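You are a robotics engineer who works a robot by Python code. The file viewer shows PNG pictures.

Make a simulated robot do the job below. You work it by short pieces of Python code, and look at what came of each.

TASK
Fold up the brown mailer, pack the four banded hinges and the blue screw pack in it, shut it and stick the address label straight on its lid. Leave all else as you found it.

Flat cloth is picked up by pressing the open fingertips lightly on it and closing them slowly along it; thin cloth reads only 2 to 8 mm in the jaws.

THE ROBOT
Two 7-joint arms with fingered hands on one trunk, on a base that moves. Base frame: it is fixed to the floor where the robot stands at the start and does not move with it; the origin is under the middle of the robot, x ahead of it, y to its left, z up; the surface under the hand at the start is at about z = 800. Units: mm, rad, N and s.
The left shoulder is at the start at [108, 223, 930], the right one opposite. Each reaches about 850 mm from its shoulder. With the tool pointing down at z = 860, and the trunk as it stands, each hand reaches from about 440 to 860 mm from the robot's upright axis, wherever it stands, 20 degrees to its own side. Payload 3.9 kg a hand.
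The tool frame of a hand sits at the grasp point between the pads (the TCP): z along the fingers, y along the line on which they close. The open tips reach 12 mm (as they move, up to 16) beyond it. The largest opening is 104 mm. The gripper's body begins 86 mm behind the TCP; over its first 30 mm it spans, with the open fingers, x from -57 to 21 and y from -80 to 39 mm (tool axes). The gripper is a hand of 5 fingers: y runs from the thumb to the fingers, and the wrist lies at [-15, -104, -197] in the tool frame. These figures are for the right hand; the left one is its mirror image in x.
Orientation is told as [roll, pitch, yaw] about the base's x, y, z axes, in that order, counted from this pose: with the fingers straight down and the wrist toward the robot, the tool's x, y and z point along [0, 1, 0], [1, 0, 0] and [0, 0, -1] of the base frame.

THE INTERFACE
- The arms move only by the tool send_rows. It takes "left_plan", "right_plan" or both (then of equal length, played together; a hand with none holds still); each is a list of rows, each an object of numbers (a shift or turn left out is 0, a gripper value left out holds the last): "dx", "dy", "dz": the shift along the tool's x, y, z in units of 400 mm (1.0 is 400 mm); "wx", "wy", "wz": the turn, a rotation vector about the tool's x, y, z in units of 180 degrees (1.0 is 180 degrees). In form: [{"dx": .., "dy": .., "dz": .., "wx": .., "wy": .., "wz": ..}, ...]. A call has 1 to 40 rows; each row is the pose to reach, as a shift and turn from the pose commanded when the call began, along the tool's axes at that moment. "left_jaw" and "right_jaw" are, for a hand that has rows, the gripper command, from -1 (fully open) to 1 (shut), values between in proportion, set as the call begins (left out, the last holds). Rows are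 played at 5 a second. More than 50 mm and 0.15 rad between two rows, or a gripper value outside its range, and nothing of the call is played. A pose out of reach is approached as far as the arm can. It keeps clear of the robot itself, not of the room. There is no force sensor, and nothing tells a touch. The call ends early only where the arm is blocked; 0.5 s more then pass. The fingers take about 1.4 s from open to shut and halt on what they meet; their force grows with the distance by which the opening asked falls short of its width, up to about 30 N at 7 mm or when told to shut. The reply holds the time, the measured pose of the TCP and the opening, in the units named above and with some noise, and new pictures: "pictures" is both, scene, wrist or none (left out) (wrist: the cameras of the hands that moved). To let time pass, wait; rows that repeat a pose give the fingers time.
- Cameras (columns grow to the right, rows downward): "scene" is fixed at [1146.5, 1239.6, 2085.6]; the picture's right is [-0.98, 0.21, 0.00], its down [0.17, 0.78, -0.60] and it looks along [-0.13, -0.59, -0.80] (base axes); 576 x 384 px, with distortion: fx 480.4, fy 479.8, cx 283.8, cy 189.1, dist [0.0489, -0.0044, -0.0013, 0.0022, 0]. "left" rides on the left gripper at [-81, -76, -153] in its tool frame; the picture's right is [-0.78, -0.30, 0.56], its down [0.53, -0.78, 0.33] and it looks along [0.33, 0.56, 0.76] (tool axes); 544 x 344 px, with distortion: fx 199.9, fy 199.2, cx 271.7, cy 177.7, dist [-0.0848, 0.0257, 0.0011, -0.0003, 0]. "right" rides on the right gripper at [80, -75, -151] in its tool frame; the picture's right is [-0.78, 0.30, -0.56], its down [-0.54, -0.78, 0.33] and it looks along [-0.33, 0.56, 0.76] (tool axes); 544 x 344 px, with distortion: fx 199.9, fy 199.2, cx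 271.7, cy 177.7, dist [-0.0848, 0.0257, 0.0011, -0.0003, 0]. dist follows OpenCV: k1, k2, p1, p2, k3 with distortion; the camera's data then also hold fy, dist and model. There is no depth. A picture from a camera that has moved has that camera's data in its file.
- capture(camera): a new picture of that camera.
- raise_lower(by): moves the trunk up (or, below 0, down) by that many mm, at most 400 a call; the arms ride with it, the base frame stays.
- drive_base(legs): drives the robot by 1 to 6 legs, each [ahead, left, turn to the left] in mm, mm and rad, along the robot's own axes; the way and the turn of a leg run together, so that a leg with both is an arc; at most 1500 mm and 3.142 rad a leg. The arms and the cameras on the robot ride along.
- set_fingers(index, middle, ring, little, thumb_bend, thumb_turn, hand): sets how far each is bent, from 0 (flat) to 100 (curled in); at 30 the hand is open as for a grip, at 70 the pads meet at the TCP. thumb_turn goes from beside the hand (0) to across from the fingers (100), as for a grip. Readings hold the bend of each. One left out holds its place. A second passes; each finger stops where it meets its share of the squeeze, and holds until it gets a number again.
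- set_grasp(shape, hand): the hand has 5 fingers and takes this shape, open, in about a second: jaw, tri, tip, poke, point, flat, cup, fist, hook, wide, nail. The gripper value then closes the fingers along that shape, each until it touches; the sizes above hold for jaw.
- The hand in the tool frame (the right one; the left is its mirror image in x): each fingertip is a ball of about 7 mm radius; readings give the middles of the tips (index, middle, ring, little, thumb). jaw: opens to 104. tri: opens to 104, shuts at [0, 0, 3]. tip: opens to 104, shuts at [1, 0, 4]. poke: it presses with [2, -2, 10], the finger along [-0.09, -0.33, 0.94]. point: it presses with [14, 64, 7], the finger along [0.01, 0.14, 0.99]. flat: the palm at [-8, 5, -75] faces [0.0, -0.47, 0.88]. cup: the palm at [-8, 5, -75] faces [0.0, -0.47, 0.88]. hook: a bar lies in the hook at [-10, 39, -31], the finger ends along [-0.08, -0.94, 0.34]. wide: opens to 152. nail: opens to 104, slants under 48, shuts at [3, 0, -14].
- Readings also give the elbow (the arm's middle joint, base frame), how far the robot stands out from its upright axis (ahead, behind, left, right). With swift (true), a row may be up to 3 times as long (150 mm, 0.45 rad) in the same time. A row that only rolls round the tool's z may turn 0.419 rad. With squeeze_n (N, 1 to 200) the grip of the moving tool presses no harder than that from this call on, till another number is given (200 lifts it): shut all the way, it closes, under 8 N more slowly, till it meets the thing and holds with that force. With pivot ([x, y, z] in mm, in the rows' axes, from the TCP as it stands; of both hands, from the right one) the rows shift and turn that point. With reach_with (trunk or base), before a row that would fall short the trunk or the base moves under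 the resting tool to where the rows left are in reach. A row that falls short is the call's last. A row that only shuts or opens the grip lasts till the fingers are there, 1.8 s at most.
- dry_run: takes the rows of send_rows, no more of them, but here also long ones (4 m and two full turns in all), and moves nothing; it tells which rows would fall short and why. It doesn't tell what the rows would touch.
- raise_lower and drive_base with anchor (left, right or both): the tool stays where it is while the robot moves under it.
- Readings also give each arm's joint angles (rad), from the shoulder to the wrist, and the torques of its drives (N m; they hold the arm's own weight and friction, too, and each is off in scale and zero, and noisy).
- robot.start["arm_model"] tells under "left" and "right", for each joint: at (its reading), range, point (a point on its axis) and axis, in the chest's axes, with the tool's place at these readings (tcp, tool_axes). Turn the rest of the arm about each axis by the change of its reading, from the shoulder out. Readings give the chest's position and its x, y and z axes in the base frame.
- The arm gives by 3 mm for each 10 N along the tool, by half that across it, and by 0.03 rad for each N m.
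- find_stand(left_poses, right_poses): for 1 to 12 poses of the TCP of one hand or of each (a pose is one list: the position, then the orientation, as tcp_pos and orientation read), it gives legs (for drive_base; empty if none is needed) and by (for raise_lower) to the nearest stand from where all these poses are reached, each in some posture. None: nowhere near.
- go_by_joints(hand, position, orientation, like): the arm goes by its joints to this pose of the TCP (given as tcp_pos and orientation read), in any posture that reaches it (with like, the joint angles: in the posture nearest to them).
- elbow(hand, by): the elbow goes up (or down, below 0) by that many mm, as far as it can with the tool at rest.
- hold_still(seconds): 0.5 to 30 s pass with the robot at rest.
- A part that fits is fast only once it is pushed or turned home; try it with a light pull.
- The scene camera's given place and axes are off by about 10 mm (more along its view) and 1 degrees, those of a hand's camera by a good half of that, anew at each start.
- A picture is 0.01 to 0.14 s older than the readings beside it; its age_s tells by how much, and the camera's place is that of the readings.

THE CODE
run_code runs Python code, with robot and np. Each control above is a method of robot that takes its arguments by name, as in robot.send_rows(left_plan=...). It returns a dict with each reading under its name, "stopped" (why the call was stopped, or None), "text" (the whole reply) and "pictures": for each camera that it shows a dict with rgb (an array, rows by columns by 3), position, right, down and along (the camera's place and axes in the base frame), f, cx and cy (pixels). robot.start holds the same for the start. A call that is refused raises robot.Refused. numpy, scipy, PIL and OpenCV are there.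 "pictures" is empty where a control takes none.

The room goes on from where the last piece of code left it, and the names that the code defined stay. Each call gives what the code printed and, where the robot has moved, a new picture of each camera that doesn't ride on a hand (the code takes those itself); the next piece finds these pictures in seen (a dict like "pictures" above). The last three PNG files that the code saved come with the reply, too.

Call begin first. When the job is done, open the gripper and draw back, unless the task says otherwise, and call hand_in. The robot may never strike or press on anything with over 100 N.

Request:
begin()

```text
The code runs in /workdir/runs/start0.
time: 0.0
left_tcp_pos: [432.0, 287.9, 1067.7]
left_orientation: [0.0, 0.0, -0.001]
left_width: 103.5
left_shape: jaw
left_bend: [30.0, 30.0, 30.0, 30.0, 30.0, 97.0]
left_fingertips: [[-6.5, 57.8, 2.8], [10.6, 59.4, 3.3], [28.5, 60.7, -0.2], [43.2, 56.7, -19.4], [0.3, -59.1, 1.8]]
left_joint angles: [2.557, 1.031, -1.098, 1.862, 1.703, -2.012, 0.859]
left_joint torques: [7.42, -4.41, 5.46, -2.32, -0.72, 0.46, -0.06]
left_elbow: [249.0, 495.8, 1047.8]
right_tcp_pos: [598.6, -154.9, 1008.6]
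right_orientation: [0.0, 0.002, 0.0]
right_width: 103.7
right_shape: jaw
right_bend: [30.0, 30.0, 30.0, 30.0, 30.0, 97.0]
right_fingertips: [[6.4, 58.3, 2.6], [-10.9, 58.8, 5.0], [-28.1, 59.4, 0.4], [-42.7, 56.8, -18.9], [-0.9, -60.2, 1.3]]
right_joint angles: [2.183, 0.541, -1.012, 1.553, -1.927, 1.897, -2.281]
right_joint torques: [14.21, -0.1, 4.24, -1.33, -0.45, -0.72, 0.08]
right_elbow: [385.1, -378.3, 1014.0]
trunk travel left (down, up): [-75.0, 316.0]
robot x, y, heading: [1.2, 1.0, 0.007]
stands out: [676.0, 452.0, 572.0, 456.0]
chest position: [73.9, 0.5, 942.6]
chest axes: [[0.9374, -0.0003, -0.3482], [0.0, 1.0, -0.0007], [0.3482, 0.0007, 0.9374]]
at 0 s; pictures: scene
```

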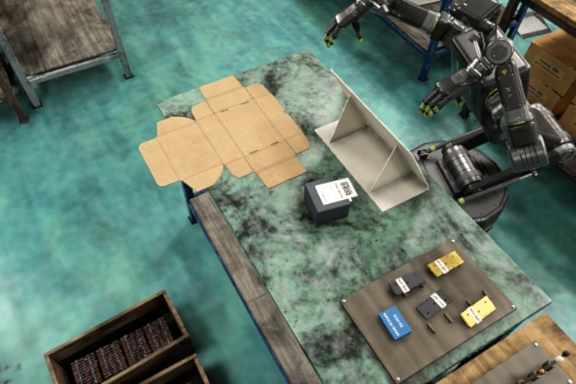

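```python
import numpy as np, cv2
from PIL import Image
print(robot.start.keys())
print(robot.start['text'])
print(robot.start['arm_model'])
for c in ['scene','left','right']:
    r=robot.capture(camera=c)
    p=r['pictures'][c]
    print(c,{k:v for k,v in p.items() if k!='rgb'})
    im=Image.fromarray(p['rgb'])
    im.resize((im.width*3,im.height*3),Image.LANCZOS).save(f'{c}.png')
```

```text
dict_keys(['stopped', 'text', 'time', 'left_tcp_pos', 'left_orientation', 'left_width', 'left_shape', 'left_bend', 'left_fingertips', 'left_joint angles', 'left_joint torques', 'left_elbow', 'right_tcp_pos', 'right_orientation', 'right_width', 'right_shape', 'right_bend', 'right_fingertips', 'right_joint angles', 'right_joint torques', 'right_elbow', 'trunk travel left (down, up)', 'robot x, y, heading', 'stands out', 'chest position', 'chest axes', 'pictures', 'arm_model'])
time: 0.0
left_tcp_pos: [432.0, 287.9, 1067.7]
left_orientation: [0.0, 0.0, -0.001]
left_width: 103.5
left_shape: jaw
left_bend: [30.0, 30.0, 30.0, 30.0, 30.0, 97.0]
left_fingertips: [[-6.5, 57.8, 2.8], [10.6, 59.4, 3.3], [28.5, 60.7, -0.2], [43.2, 56.7, -19.4], [0.3, -59.1, 1.8]]
left_joint angles: [2.557, 1.031, -1.098, 1.862, 1.703, -2.012, 0.859]
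left_joint torques: [7.42, -4.41, 5.46, -2.32, -0.72, 0.46, -0.06]
left_elbow: [249.0, 495.8, 1047.8]
right_tcp_pos: [598.6, -154.9, 1008.6]
right_orientation: [0.0, 0.002, 0.0]
right_width: 103.7
right_shape: jaw
right_bend: [30.0, 30.0, 30.0, 30.0, 30.0, 97.0]
right_fingertips: [[6.4, 58.3, 2.6], [-10.9, 58.8, 5.0], [-28.1, 59.4, 0.4], [-42.7, 56.8, -18.9], [-0.9, -60.2, 1.3]]
right_joint angles: [2.183, 0.541, -1.012, 1.553, -1.927, 1.897, -2.281]
right_joint torques: [14.21, -0.1, 4.24, -1.33, -0.45, -0.72, 0.08]
right_elbow: [385.1, -378.3, 1014.0]
trunk travel left (down, up): [-75.0, 316.0]
robot x, y, heading: [1.2, 1.0, 0.007]
stands out: [676.0, 452.0, 572.0, 456.0]
chest position: [73.9, 0.5, 942.6]
chest axes: [[0.9374, -0.0003, -0.3482], [0.0, 1.0, -0.0007], [0.3482, 0.0007, 0.9374]]
{'left': {'at': [2.55673, 1.03114, -1.09746, 1.86244, 1.70396, -2.01306, 0.85923], 'range': [[-1.15192, 2.96706], [-0.40143, 2.56563], [-2.56563, 2.56563], [0.03491, 2.51327], [-2.86234, 2.86234], [-2.00713, 2.00713], [-3.00197, 3.00197]], 'point': [[37.0, 152.9, 0.0], [37.0, 222.4, 0.1], [64.7, 306.7, 42.3], [130.2, 494.2, 158.6], [131.6, 441.7, 242.3], [122.5, 300.8, 391.8], [169.0, 300.8, 362.3]], 'axis': [[0.0003, -1.0, -0.0007], [-0.8355, -0.0006, 0.5495], [-0.2821, -0.8577, -0.4298], [0.9586, -0.2338, -0.1626], [0.0438, 0.6852, -0.727], [-0.4062, -0.6527, -0.6396], [-0.8436, -0.0011, 0.5369]], 'slides': [False, False, False, False, False, False, False], 'tcp': [289.5, 286.0, 243.7], 'tool_axes': [[-0.0007, 1.0, 0.0009], [0.9365, 0.0003, 0.3507], [0.3507, 0.0011, -0.9365]]}, 'right': {'at': [2.18358, 0.54053, -1.01247, 1.55317, -1.92615, 1.8963, -2.28149], 'range': [[-1.15192, 2.96706], [-0.40143, 2.56563], [-2.56563, 2.56563], [0.03491, 2.51327], [-2.86234, 2.86234], [-2.00713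, 2.00713], [-3.00197, 3.00197]], 'point': [[37.1, -154.2, -0.2], [37.1, -223.7, -0.2], [105.9, -274.3, 48.4], [267.4, -377.8, 175.6], [287.5, -318.9, 252.4], [300.3, -171.4, 395.0], [346.7, -171.3, 365.4]], 'axis': [[0.0003, -1.0, -0.0007], [0.5776, 0.0007, -0.8163], [0.7001, -0.5148, 0.4949], [-0.7123, -0.4548, 0.5346], [0.0624, 0.7176, 0.6936], [-0.4076, 0.6527, -0.6386], [0.8432, 0.0006, -0.5376]], 'slides': [False, False, False, False, False, False, False], 'tcp': [467.1, -156.2, 246.8], 'tool_axes': [[-0.0003, 1.0, 0.0006], [0.9368, 0.0, 0.3499], [0.3499, 0.0007, -0.9368]]}}
scene {'position': array([1146.5, 1239.6, 2085.6]), 'right': array([-0.9776,  0.2104,  0.    ]), 'down': array([ 0.1684,  0.7824, -0.5996]), 'along': array([-0.1262, -0.5862, -0.8003]), 'f': 480.4, 'cx': 283.8, 'cy': 189.1, 'fy': 479.8, 'dist': array([ 0.0489, -0.0044, -0.0013,  0.0022,  0.    ]), 'model': 'radial', 'age_s': 0.026}
left {'position': array([ 355.8,  205.4, 1219.5]), 'right': array([-0.2969, -0.7762, -0.5562]), 'down': array([-0.7773,  0.5348, -0.3313]), 'along': array([ 0.5546,  0.334 , -0.7622]), 'f': 199.9, 'cx': 271.7, 'cy': 177.7, 'fy': 199.2, 'dist': array([-0.0848,  0.0257,  0.0011, -0.0003,  0.    ]), 'model': 'radial', 'age_s': 0.048}
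right {'position': array([ 524.8,  -75.3, 1160. ]), 'right': array([ 0.2951, -0.7757,  0.5578]), 'down': array([-0.7777, -0.5342, -0.3313]), 'along': array([ 0.555 , -0.3361, -0.7609]), 'f': 199.9, 'cx': 271.7, 'cy': 177.7, 'fy': 199.2, 'dist': array([-0.0848,  0.0257,  0.0011, -0.0003,  0.    ]), 'model': 'radial', 'age_s': 0.024}
at 0 s; pictures: scene.png, left.png, right.png
```

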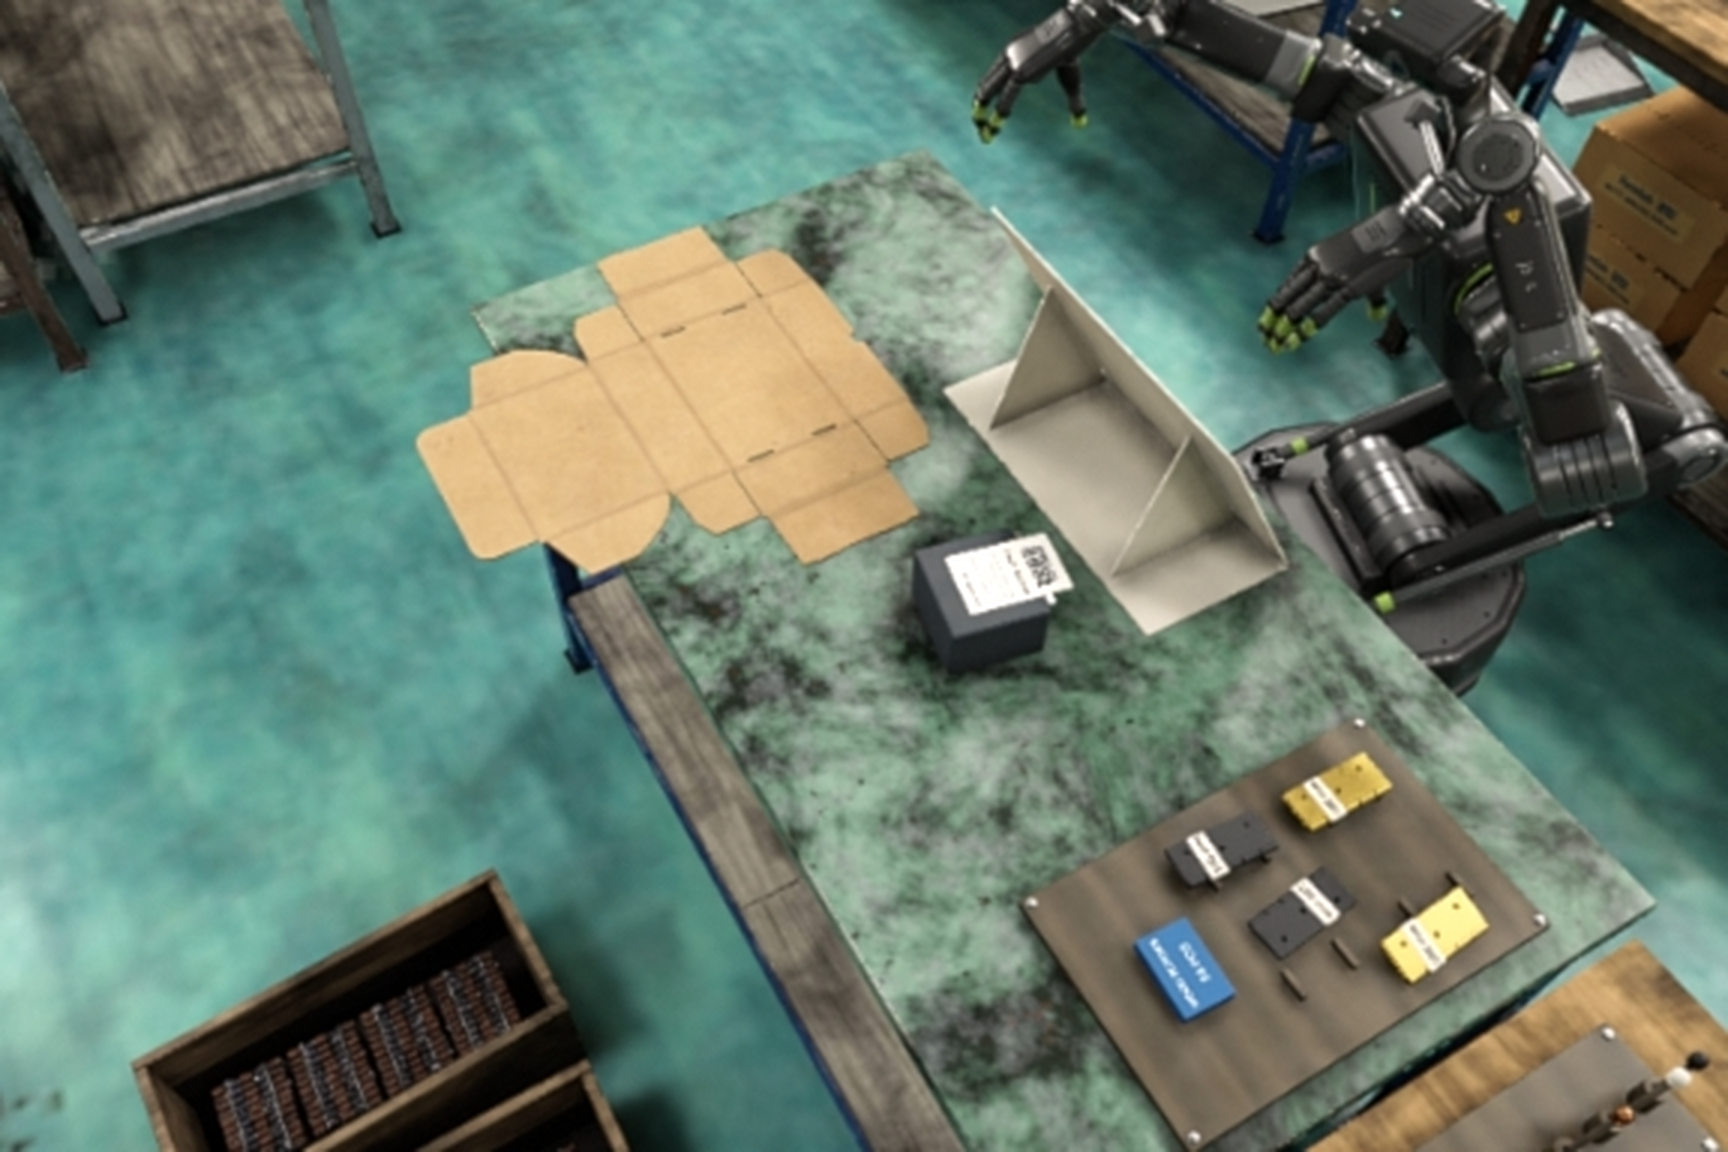

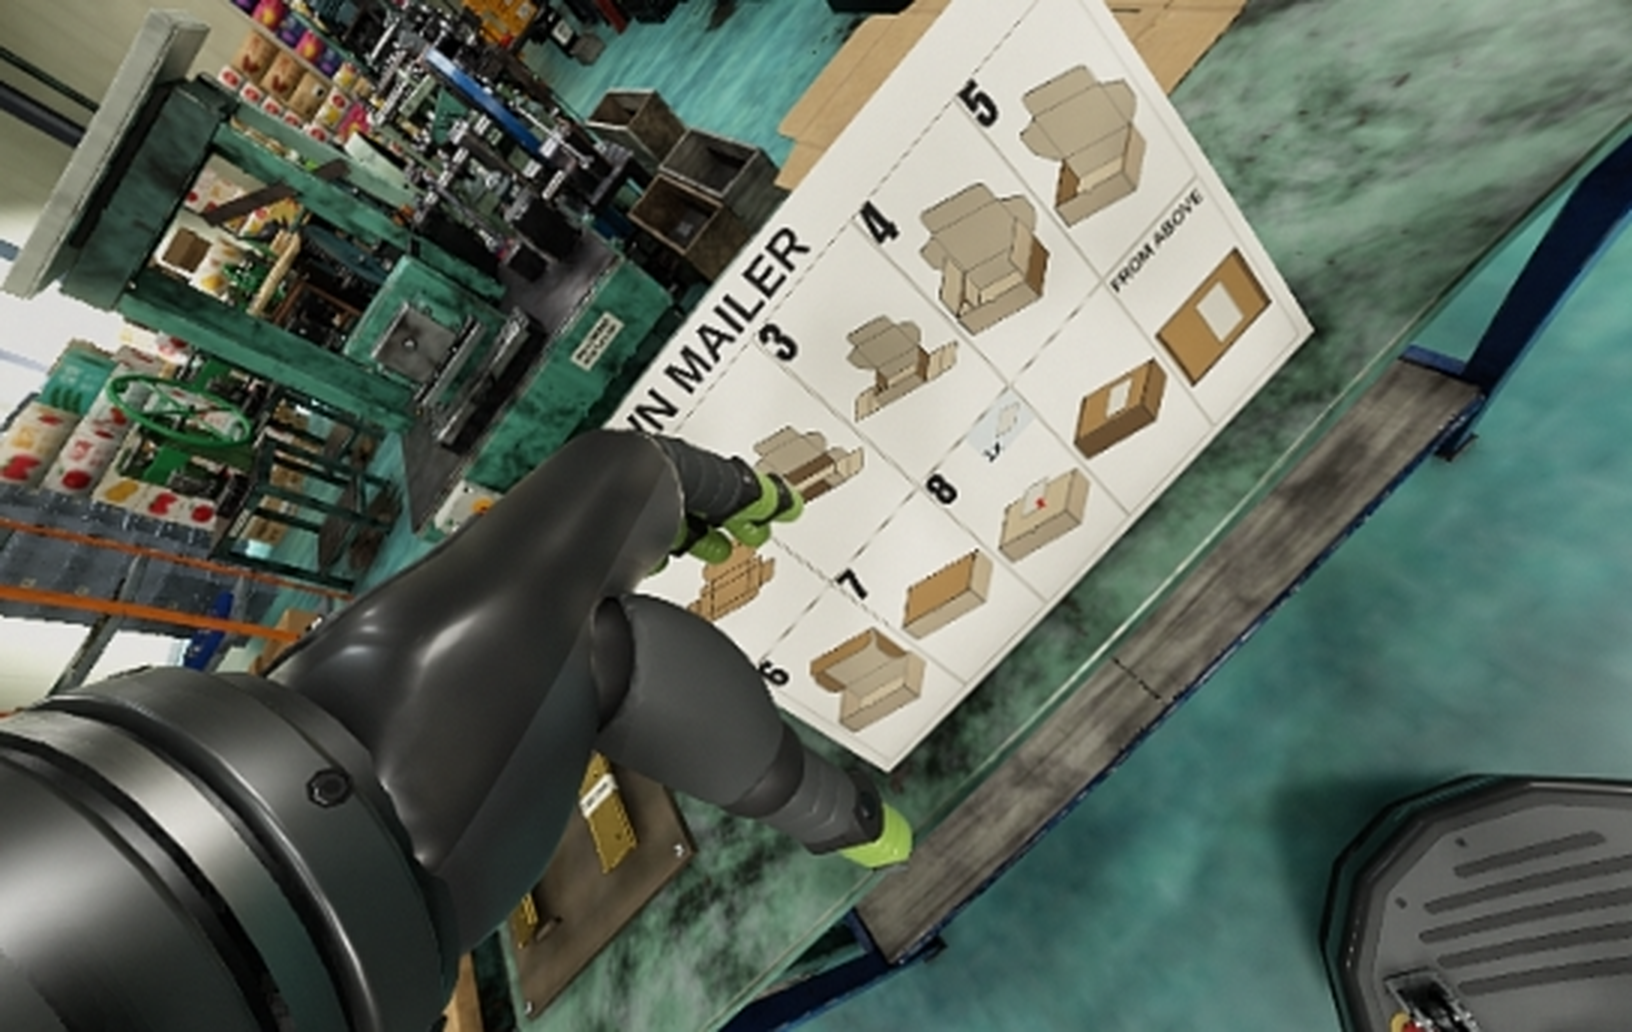

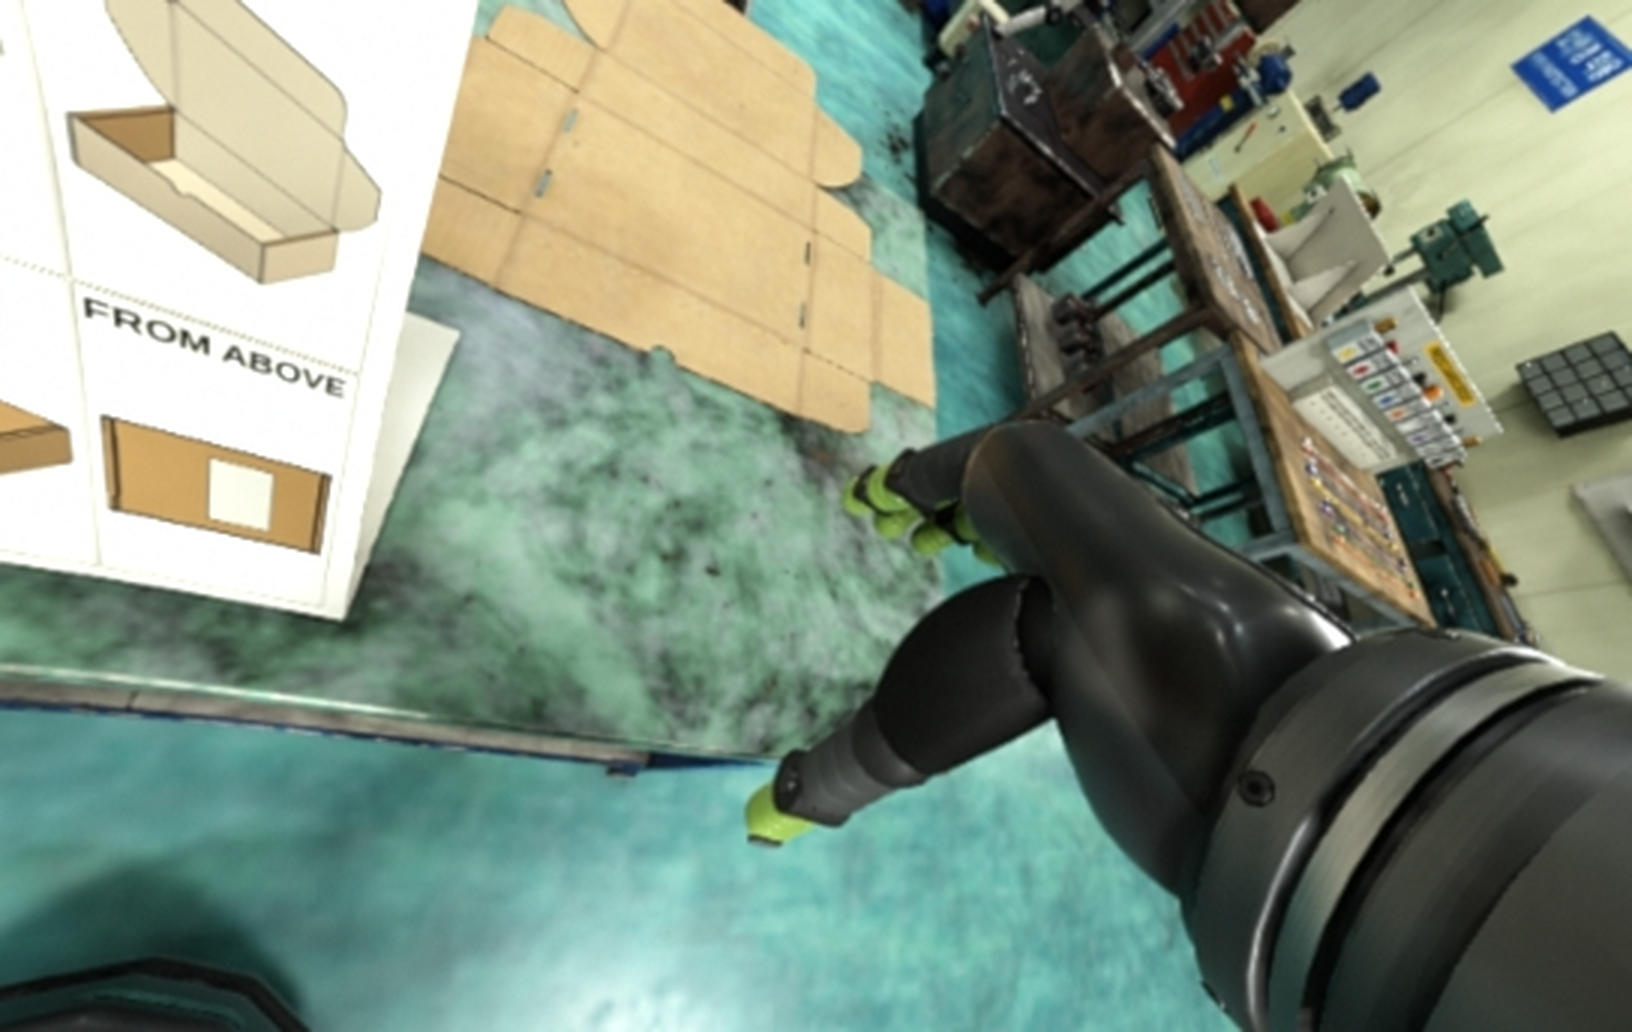

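```python
lib = r'''
import numpy as np, cv2, pickle
from PIL import Image, ImageDraw
from scipy.spatial.transform import Rotation as Rot
R0=np.array([[0,1,0],[1,0,0],[0,0,-1]],float).T
def ori2R(o): return Rot.from_euler('xyz',o).as_matrix()@R0
def R2ori(R): return Rot.from_matrix(R@R0.T).as_euler('xyz')
def Kd(p):
    K=np.array([[p['f'],0,p['cx']],[0,p.get('fy',p['f']),p['cy']],[0,0,1]],float)
    return K,np.array(p.get('dist',np.zeros(5)),float)
def camR(p):
    M=np.array([p['right'],p['down'],p['along']],float)
    u,s,vt=np.linalg.svd(M); return u@vt
def proj(p,P):
    P=np.asarray(P,float); sh=P.shape[:-1]
    X=(P.reshape(-1,3)-p['position'])@camR(p).T
    K,d=Kd(p)
    z=X[:,2]; x=X[:,0]/z; y=X[:,1]/z; r2=x*x+y*y
    f=1+d[0]*r2+d[1]*r2*r2+d[4]*r2**3
    xd=x*f+2*d[2]*x*y+d[3]*(r2+2*x*x); yd=y*f+d[2]*(r2+2*y*y)+2*d[3]*x*y
    uv=np.stack([K[0,0]*xd+K[0,2],K[1,1]*yd+K[1,2]],-1)
    uv[(z<=1)|(r2>4.5)]=-1e4
    return uv.reshape(sh+(2,))
def ray(p,uv):
    K,d=Kd(p)
    uv=np.asarray(uv,float).reshape(-1,1,2)
    n=cv2.undistortPointsIter(uv,K,d,None,None,(cv2.TERM_CRITERIA_COUNT|cv2.TERM_CRITERIA_EPS,100,1e-10)).reshape(-1,2)
    v=np.c_[n,np.ones(len(n))]@camR(p)
    return v/np.linalg.norm(v,axis=1,keepdims=True)
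def onz(p,uv,z):
    v=ray(p,uv); t=(z-p['position'][2])/v[:,2]
    return p['position']+v*t[:,None]
def tri(obs):
    A=np.zeros((3,3));b=np.zeros(3);L=[]
    for p,uv in obs:
        v=ray(p,uv)[0]; M=np.eye(3)-np.outer(v,v); A+=M; b+=M@p['position']; L.append((M,p['position']))
    X=np.linalg.solve(A,b)
    return X,[float(np.linalg.norm(M@(X-c))) for M,c in L]
def planeview(p,O,U,V,w,h,s):
    uu,vv=np.meshgrid(np.arange(int(w*s))/s,np.arange(int(h*s))/s)
    P=np.asarray(O,float)+uu[...,None]*np.asarray(U,float)+vv[...,None]*np.asarray(V,float)
    uv=proj(p,P).astype(np.float32)
    return cv2.remap(p['rgb'],uv[...,0],uv[...,1],cv2.INTER_CUBIC)
def ortho(p,z,x0,x1,y0,y1,s=2,grid=50,name=None):
    # up = +x, left=+y
    im=planeview(p,[x1,y1,z],[0,-1,0],[-1,0,0],y1-y0,x1-x0,s)
    I=Image.fromarray(im); D=ImageDraw.Draw(I,'RGBA')
    if grid:
        for x in range(int(np.ceil(x0/grid)*grid),int(x1)+1,grid):
            D.line([(0,(x1-x)*s),(I.width,(x1-x)*s)],fill=(255,0,0,70)); D.text((2,(x1-x)*s),str(x),fill=(255,255,0,255))
        for y in range(int(np.ceil(y0/grid)*grid),int(y1)+1,grid):
            D.line([((y1-y)*s,0),((y1-y)*s,I.height)],fill=(255,0,0,70)); D.text(((y1-y)*s+2,2),str(y),fill=(255,255,0,255))
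    if name: I.save(name)
    return I
def show(p,name,s=3,box=None,pts=None,lines=None):
    I=Image.fromarray(p['rgb']); ox=oy=0
    if box: I=I.crop(box); ox,oy=box[:2]
    I=I.resize((int(I.width*s),int(I.height*s)),Image.BICUBIC)
    D=ImageDraw.Draw(I)
    f=lambda uv:((uv[0]-ox+.5)*s-.5,(uv[1]-oy+.5)*s-.5)
    if pts is not None:
        for uv in proj(p,np.array(pts,float)):
            x,y=f(uv); D.ellipse([x-3,y-3,x+3,y+3],outline=(255,0,0))
    if lines is not None:
        for a,b in lines:
            uv=proj(p,np.linspace(np.array(a,float),np.array(b,float),12))
            if uv.min()>-5000: D.line([f(q) for q in uv],fill=(255,0,255))
    if name: I.save(name)
    return I
'''
open('lib.py','w').write(lib); exec(lib)
P0={c:robot.capture(camera=c)['pictures'][c] for c in ['scene','left','right']}
ortho(P0['scene'],800,350,1400,-500,1100,s=1,name='o1.png')
ortho(P0['right'],800,450,1400,-500,300,s=1.3,name='o2.png')
ortho(P0['left'],800,350,1400,-300,900,s=1,name='o3.png')
```

```text
at 0 s; pictures: o1.png, o2.png, o3.png
```

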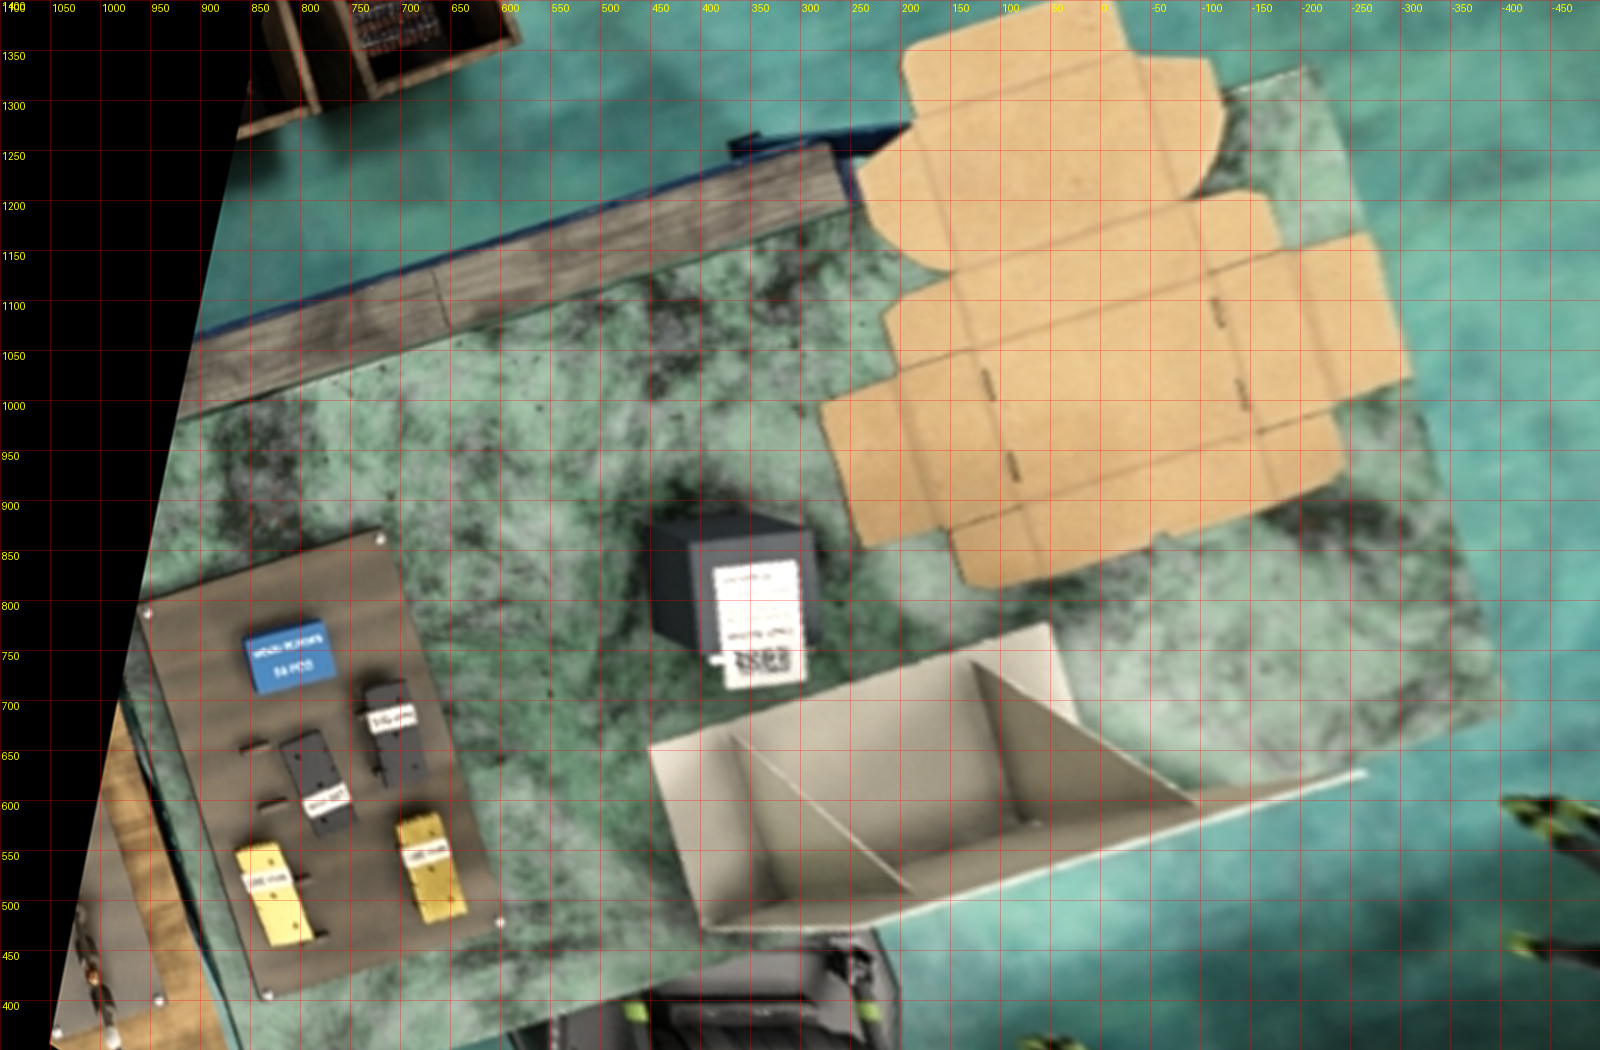

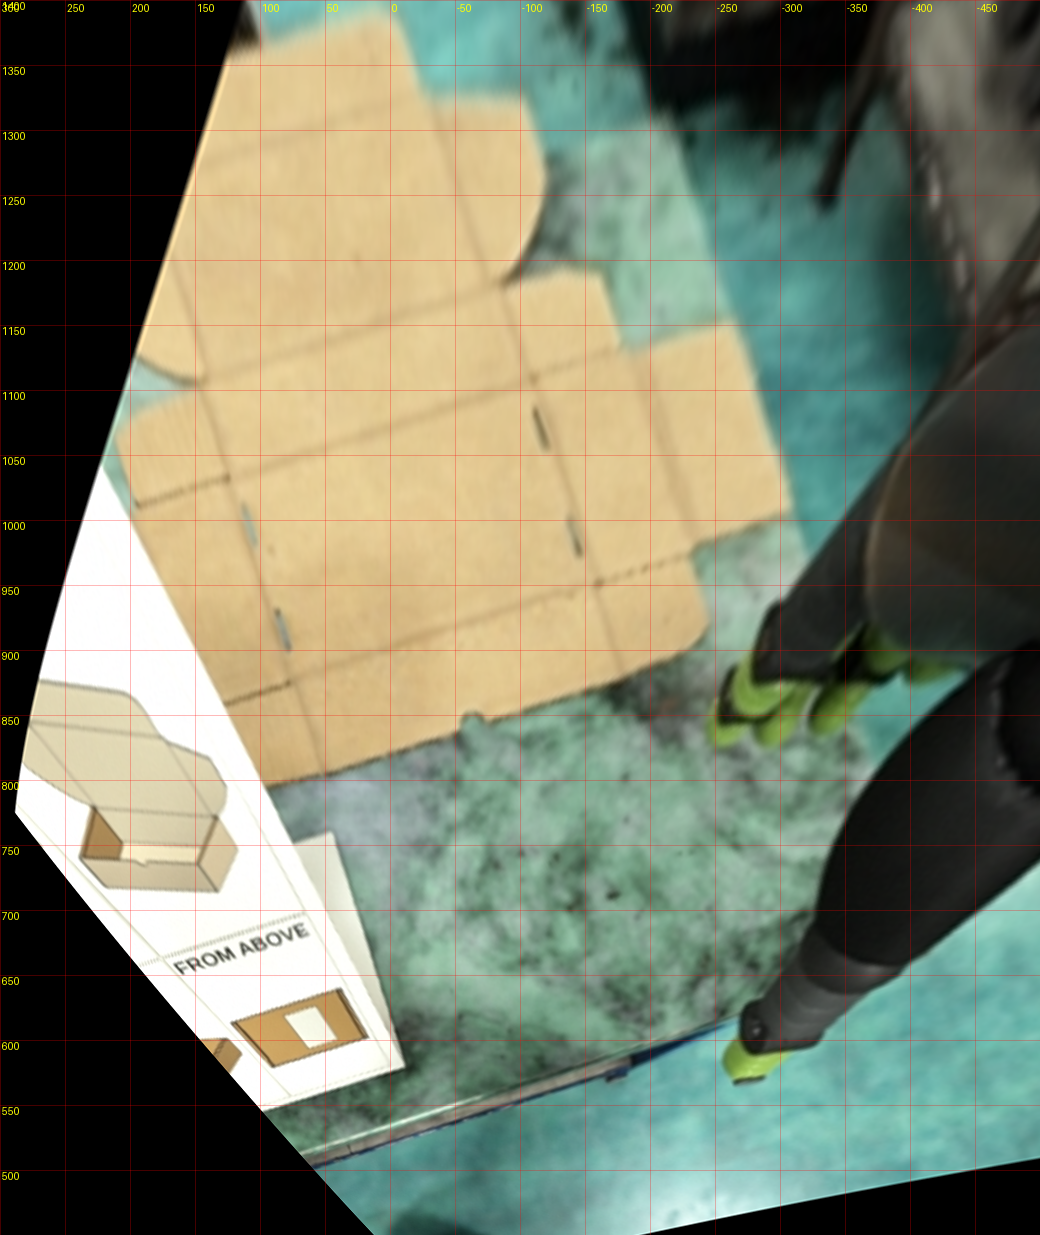

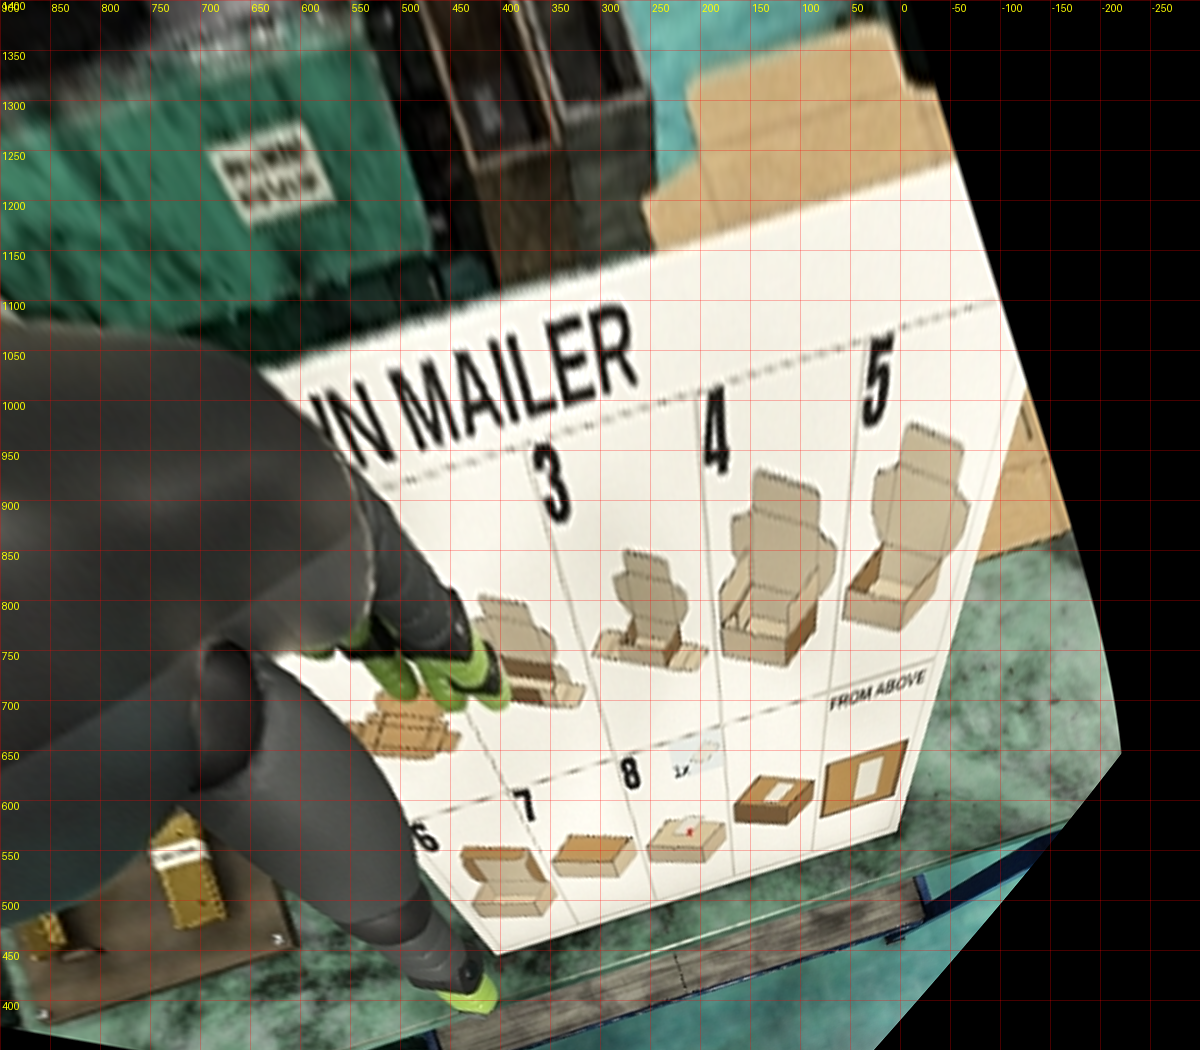

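```python
a=np.array([445,402,800.]);b=np.array([571,0,800.])
U=(b-a)/np.linalg.norm(b-a); n=np.array([-U[1],U[0],0])
up=n*np.sin(np.radians(30))+np.array([0,0,1])*np.cos(np.radians(30))
for c in ['left','right']:
    im=planeview(P0[c],a+up*320-U*15,U,-up,450,335,3.5)
    Image.fromarray(im).save(f'sheet_{c}.png')
```

```text
at 0 s; pictures: sheet_left.png, sheet_right.png
```

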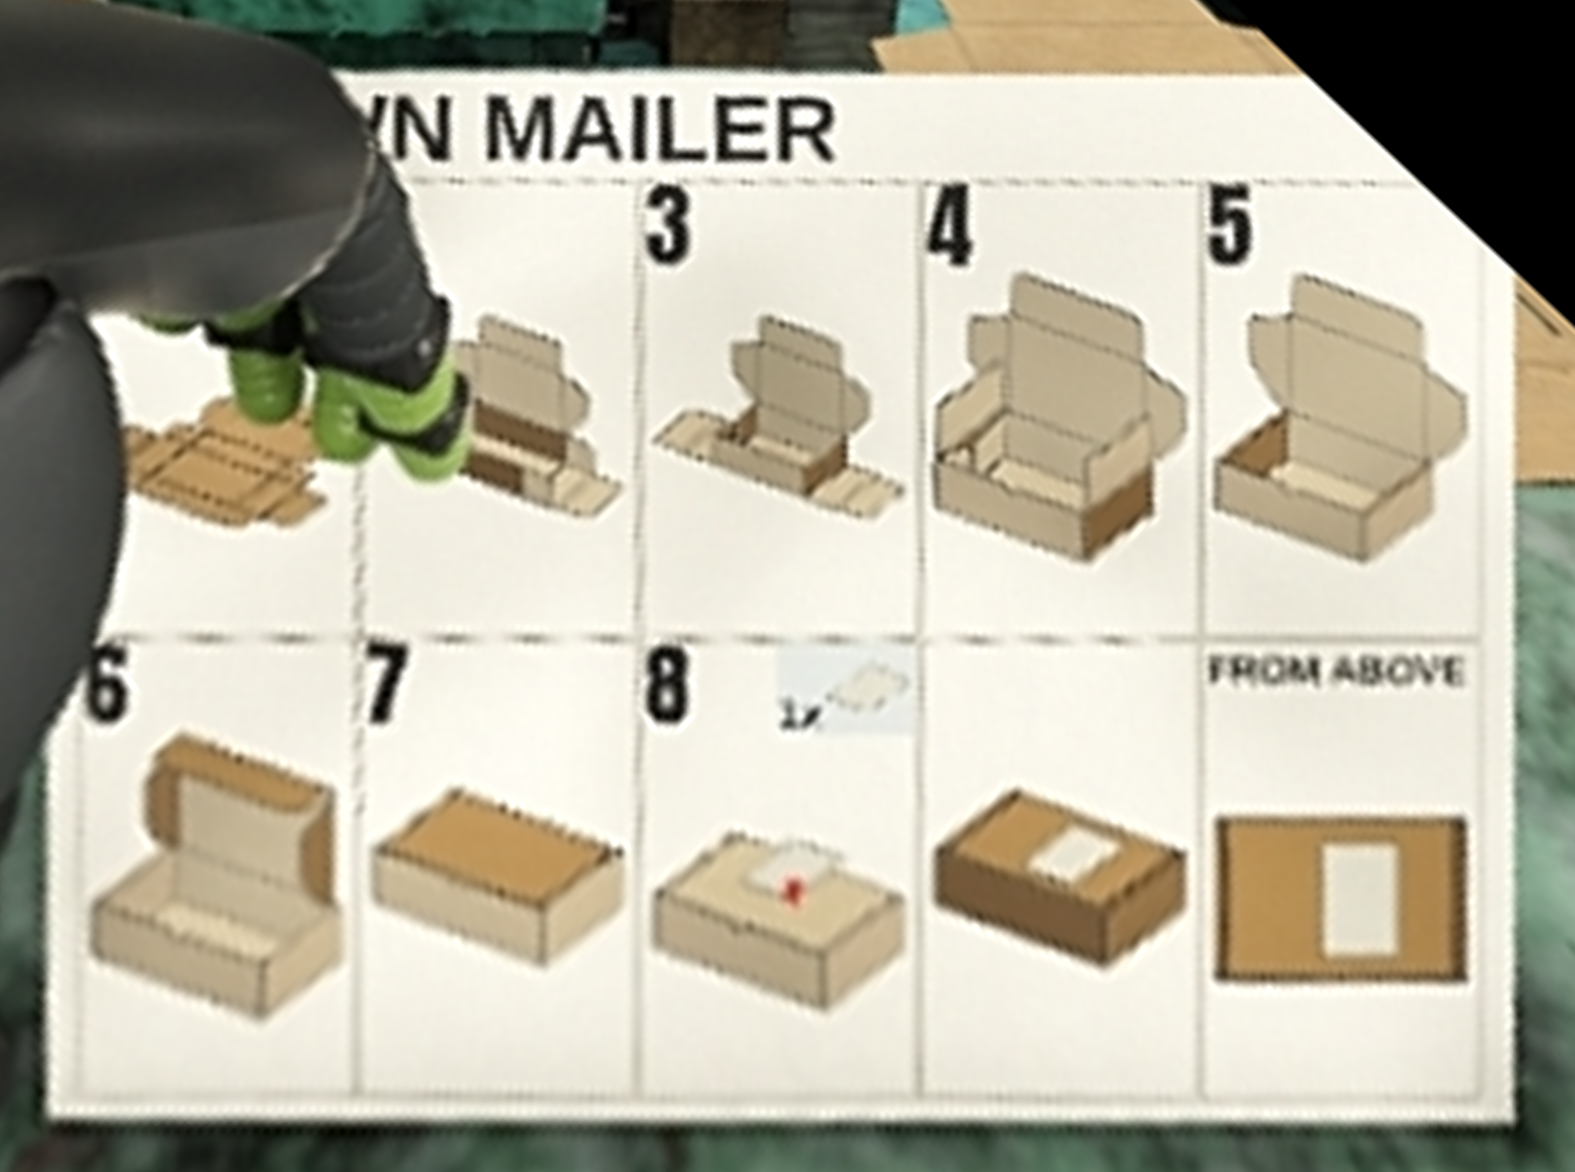

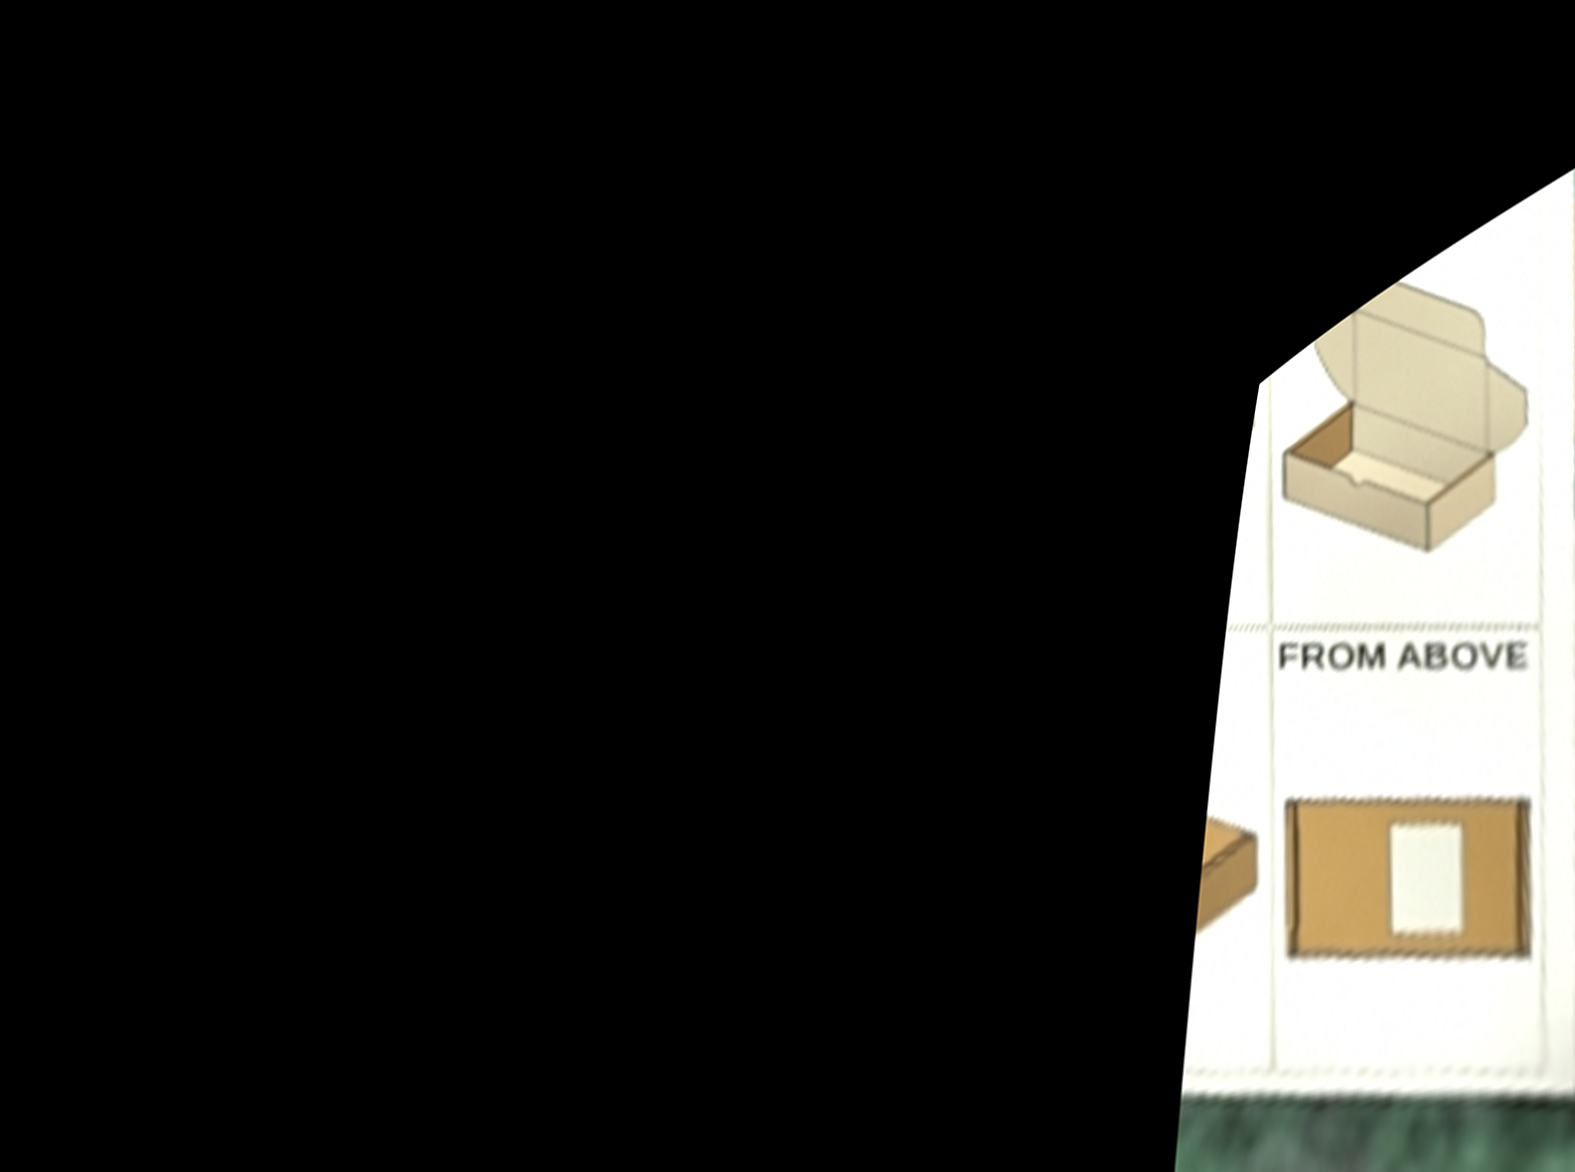

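```python
import time
lib2 = r'''
S={'last':None}
cmd={}
def upd(r):
    S['last']=r; return r
def meas(h,r=None):
    r=r or S['last']; return np.array(r[h+'_tcp_pos'],float),ori2R(r[h+'_orientation'])
def sync(*hs):
    for h in (hs or ('left','right')): cmd[h]=meas(h)
def cap(c):
    r=robot.capture(camera=c)
    if 'left_tcp_pos' in r: upd(r)
    p=dict(r['pictures'][c])
    if c!='scene' and c+'_tcp_pos' in r: p['tcp']=meas(c,r)
    p['cam']=c
    return fixcam(p)
def fixcam(p): return p
def interp(a,b,n):
    (p0,Ra),(p1,Rb)=a,b
    w=Rot.from_matrix(Ra.T@Rb).as_rotvec()
    return [(p0+(p1-p0)*k/n, Ra@Rot.from_rotvec(w*k/n).as_matrix()) for k in range(1,n+1)]
def nsteps(a,b,step,rs):
    return max(1,int(np.ceil(max(np.linalg.norm(b[0]-a[0])/step,Rot.from_matrix(a[1].T@b[1]).magnitude()/rs)-1e-6)))
def torows(c,poses):
    p0,Ra=c; rows=[]
    for p,R in poses:
        d=Ra.T@(p-p0)/400; w=Rot.from_matrix(Ra.T@R).as_rotvec()/np.pi
        rows.append(dict(dx=float(d[0]),dy=float(d[1]),dz=float(d[2]),wx=float(w[0]),wy=float(w[1]),wz=float(w[2])))
    return rows
def norm_wp(h,wps):
    if isinstance(wps,tuple): wps=[wps]
    out=[];cur=cmd[h]
    for p,R in wps:
        cur=(cur[0] if p is None else np.array(p,float), cur[1] if R is None else np.array(R,float)); out.append(cur)
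    return out
def move(left=None,right=None,step=30,rs=0.12,quiet=False,hold=0,**kw):
    W={h:norm_wp(h,w) for h,w in (('left',left),('right',right)) if w is not None}
    n=max(len(w) for w in W.values())
    for h in W: W[h]=W[h]+[W[h][-1]]*(n-len(W[h]))
    P={h:[] for h in W}; cur={h:cmd[h] for h in W}
    for i in range(n):
        k=max(nsteps(cur[h],W[h][i],step,rs) for h in W)
        for h in W: P[h]+=interp(cur[h],W[h][i],k); cur[h]=W[h][i]
    for h in W: P[h]+=[P[h][-1]]*hold
    N=len(next(iter(P.values()))); i=0
    while i<N:
        j=min(N,i+40)
        r=upd(robot.send_rows(**{h+'_plan':torows(cmd[h],P[h][i:j]) for h in W},**kw))
        if r['stopped']:
            print('STOPPED',r['stopped']); sync(*W.keys()); break
        for h in W: cmd[h]=P[h][j-1]
        i=j
    if not quiet:
        for h in W:
            p,R=meas(h)
            print(h,'at',p.round(1),'err',(p-W[h][-1][0]).round(1),'rot',round(Rot.from_matrix(R.T@W[h][-1][1]).magnitude(),3),'w',r.get(h+'_width'),'t',r['time'])
    return r
def dry(left=None,right=None):
    W={h:norm_wp(h,w) for h,w in (('left',left),('right',right)) if w is not None}
    r=robot.dry_run(**{h+'_plan':torows(cmd[h],W[h]) for h in W})
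    return r['text']
'''
open('lib2.py','w').write(lib2); exec(lib2)
r=robot.capture(camera='scene'); print(r.keys()); print(r['text'])
upd(robot.start); sync()
print(dry(left=([400,400,1040],ori2R([0,0,0.5]))))
move(left=([400,420,1060],ori2R([0,0,0.4])))
p=cap('left'); show(p,'a.png')
Image.fromarray(planeview(p,a+up*320-U*15,U,-up,450,335,3.5)).save('b.png')
```

```text
dict_keys(['stopped', 'text', 'taken', 'pictures'])
taken
left hand would fall short: row 1 (row 1: joint 1, 6 at its end (1 is at the shoulder); short by 28.0 mm and 0.122 rad; another posture of the arm reaches the last pose; with reach_with the robot looks for a place from which the rows are in reach)
left fingertips at the last pose, as now bent (base frame): [[453.0, 422.0, 1038.0], [446.0, 437.0, 1037.0], [438.0, 452.0, 1041.0], [429.0, 464.0, 1060.0], [348.0, 371.0, 1039.0]]
left at [ 409.   387.8 1062.2] err [  9.  -32.2   2.2] rot 0.094 w 103.5 t 2.1
at 2 s; pictures: scene, a.png, b.png
```

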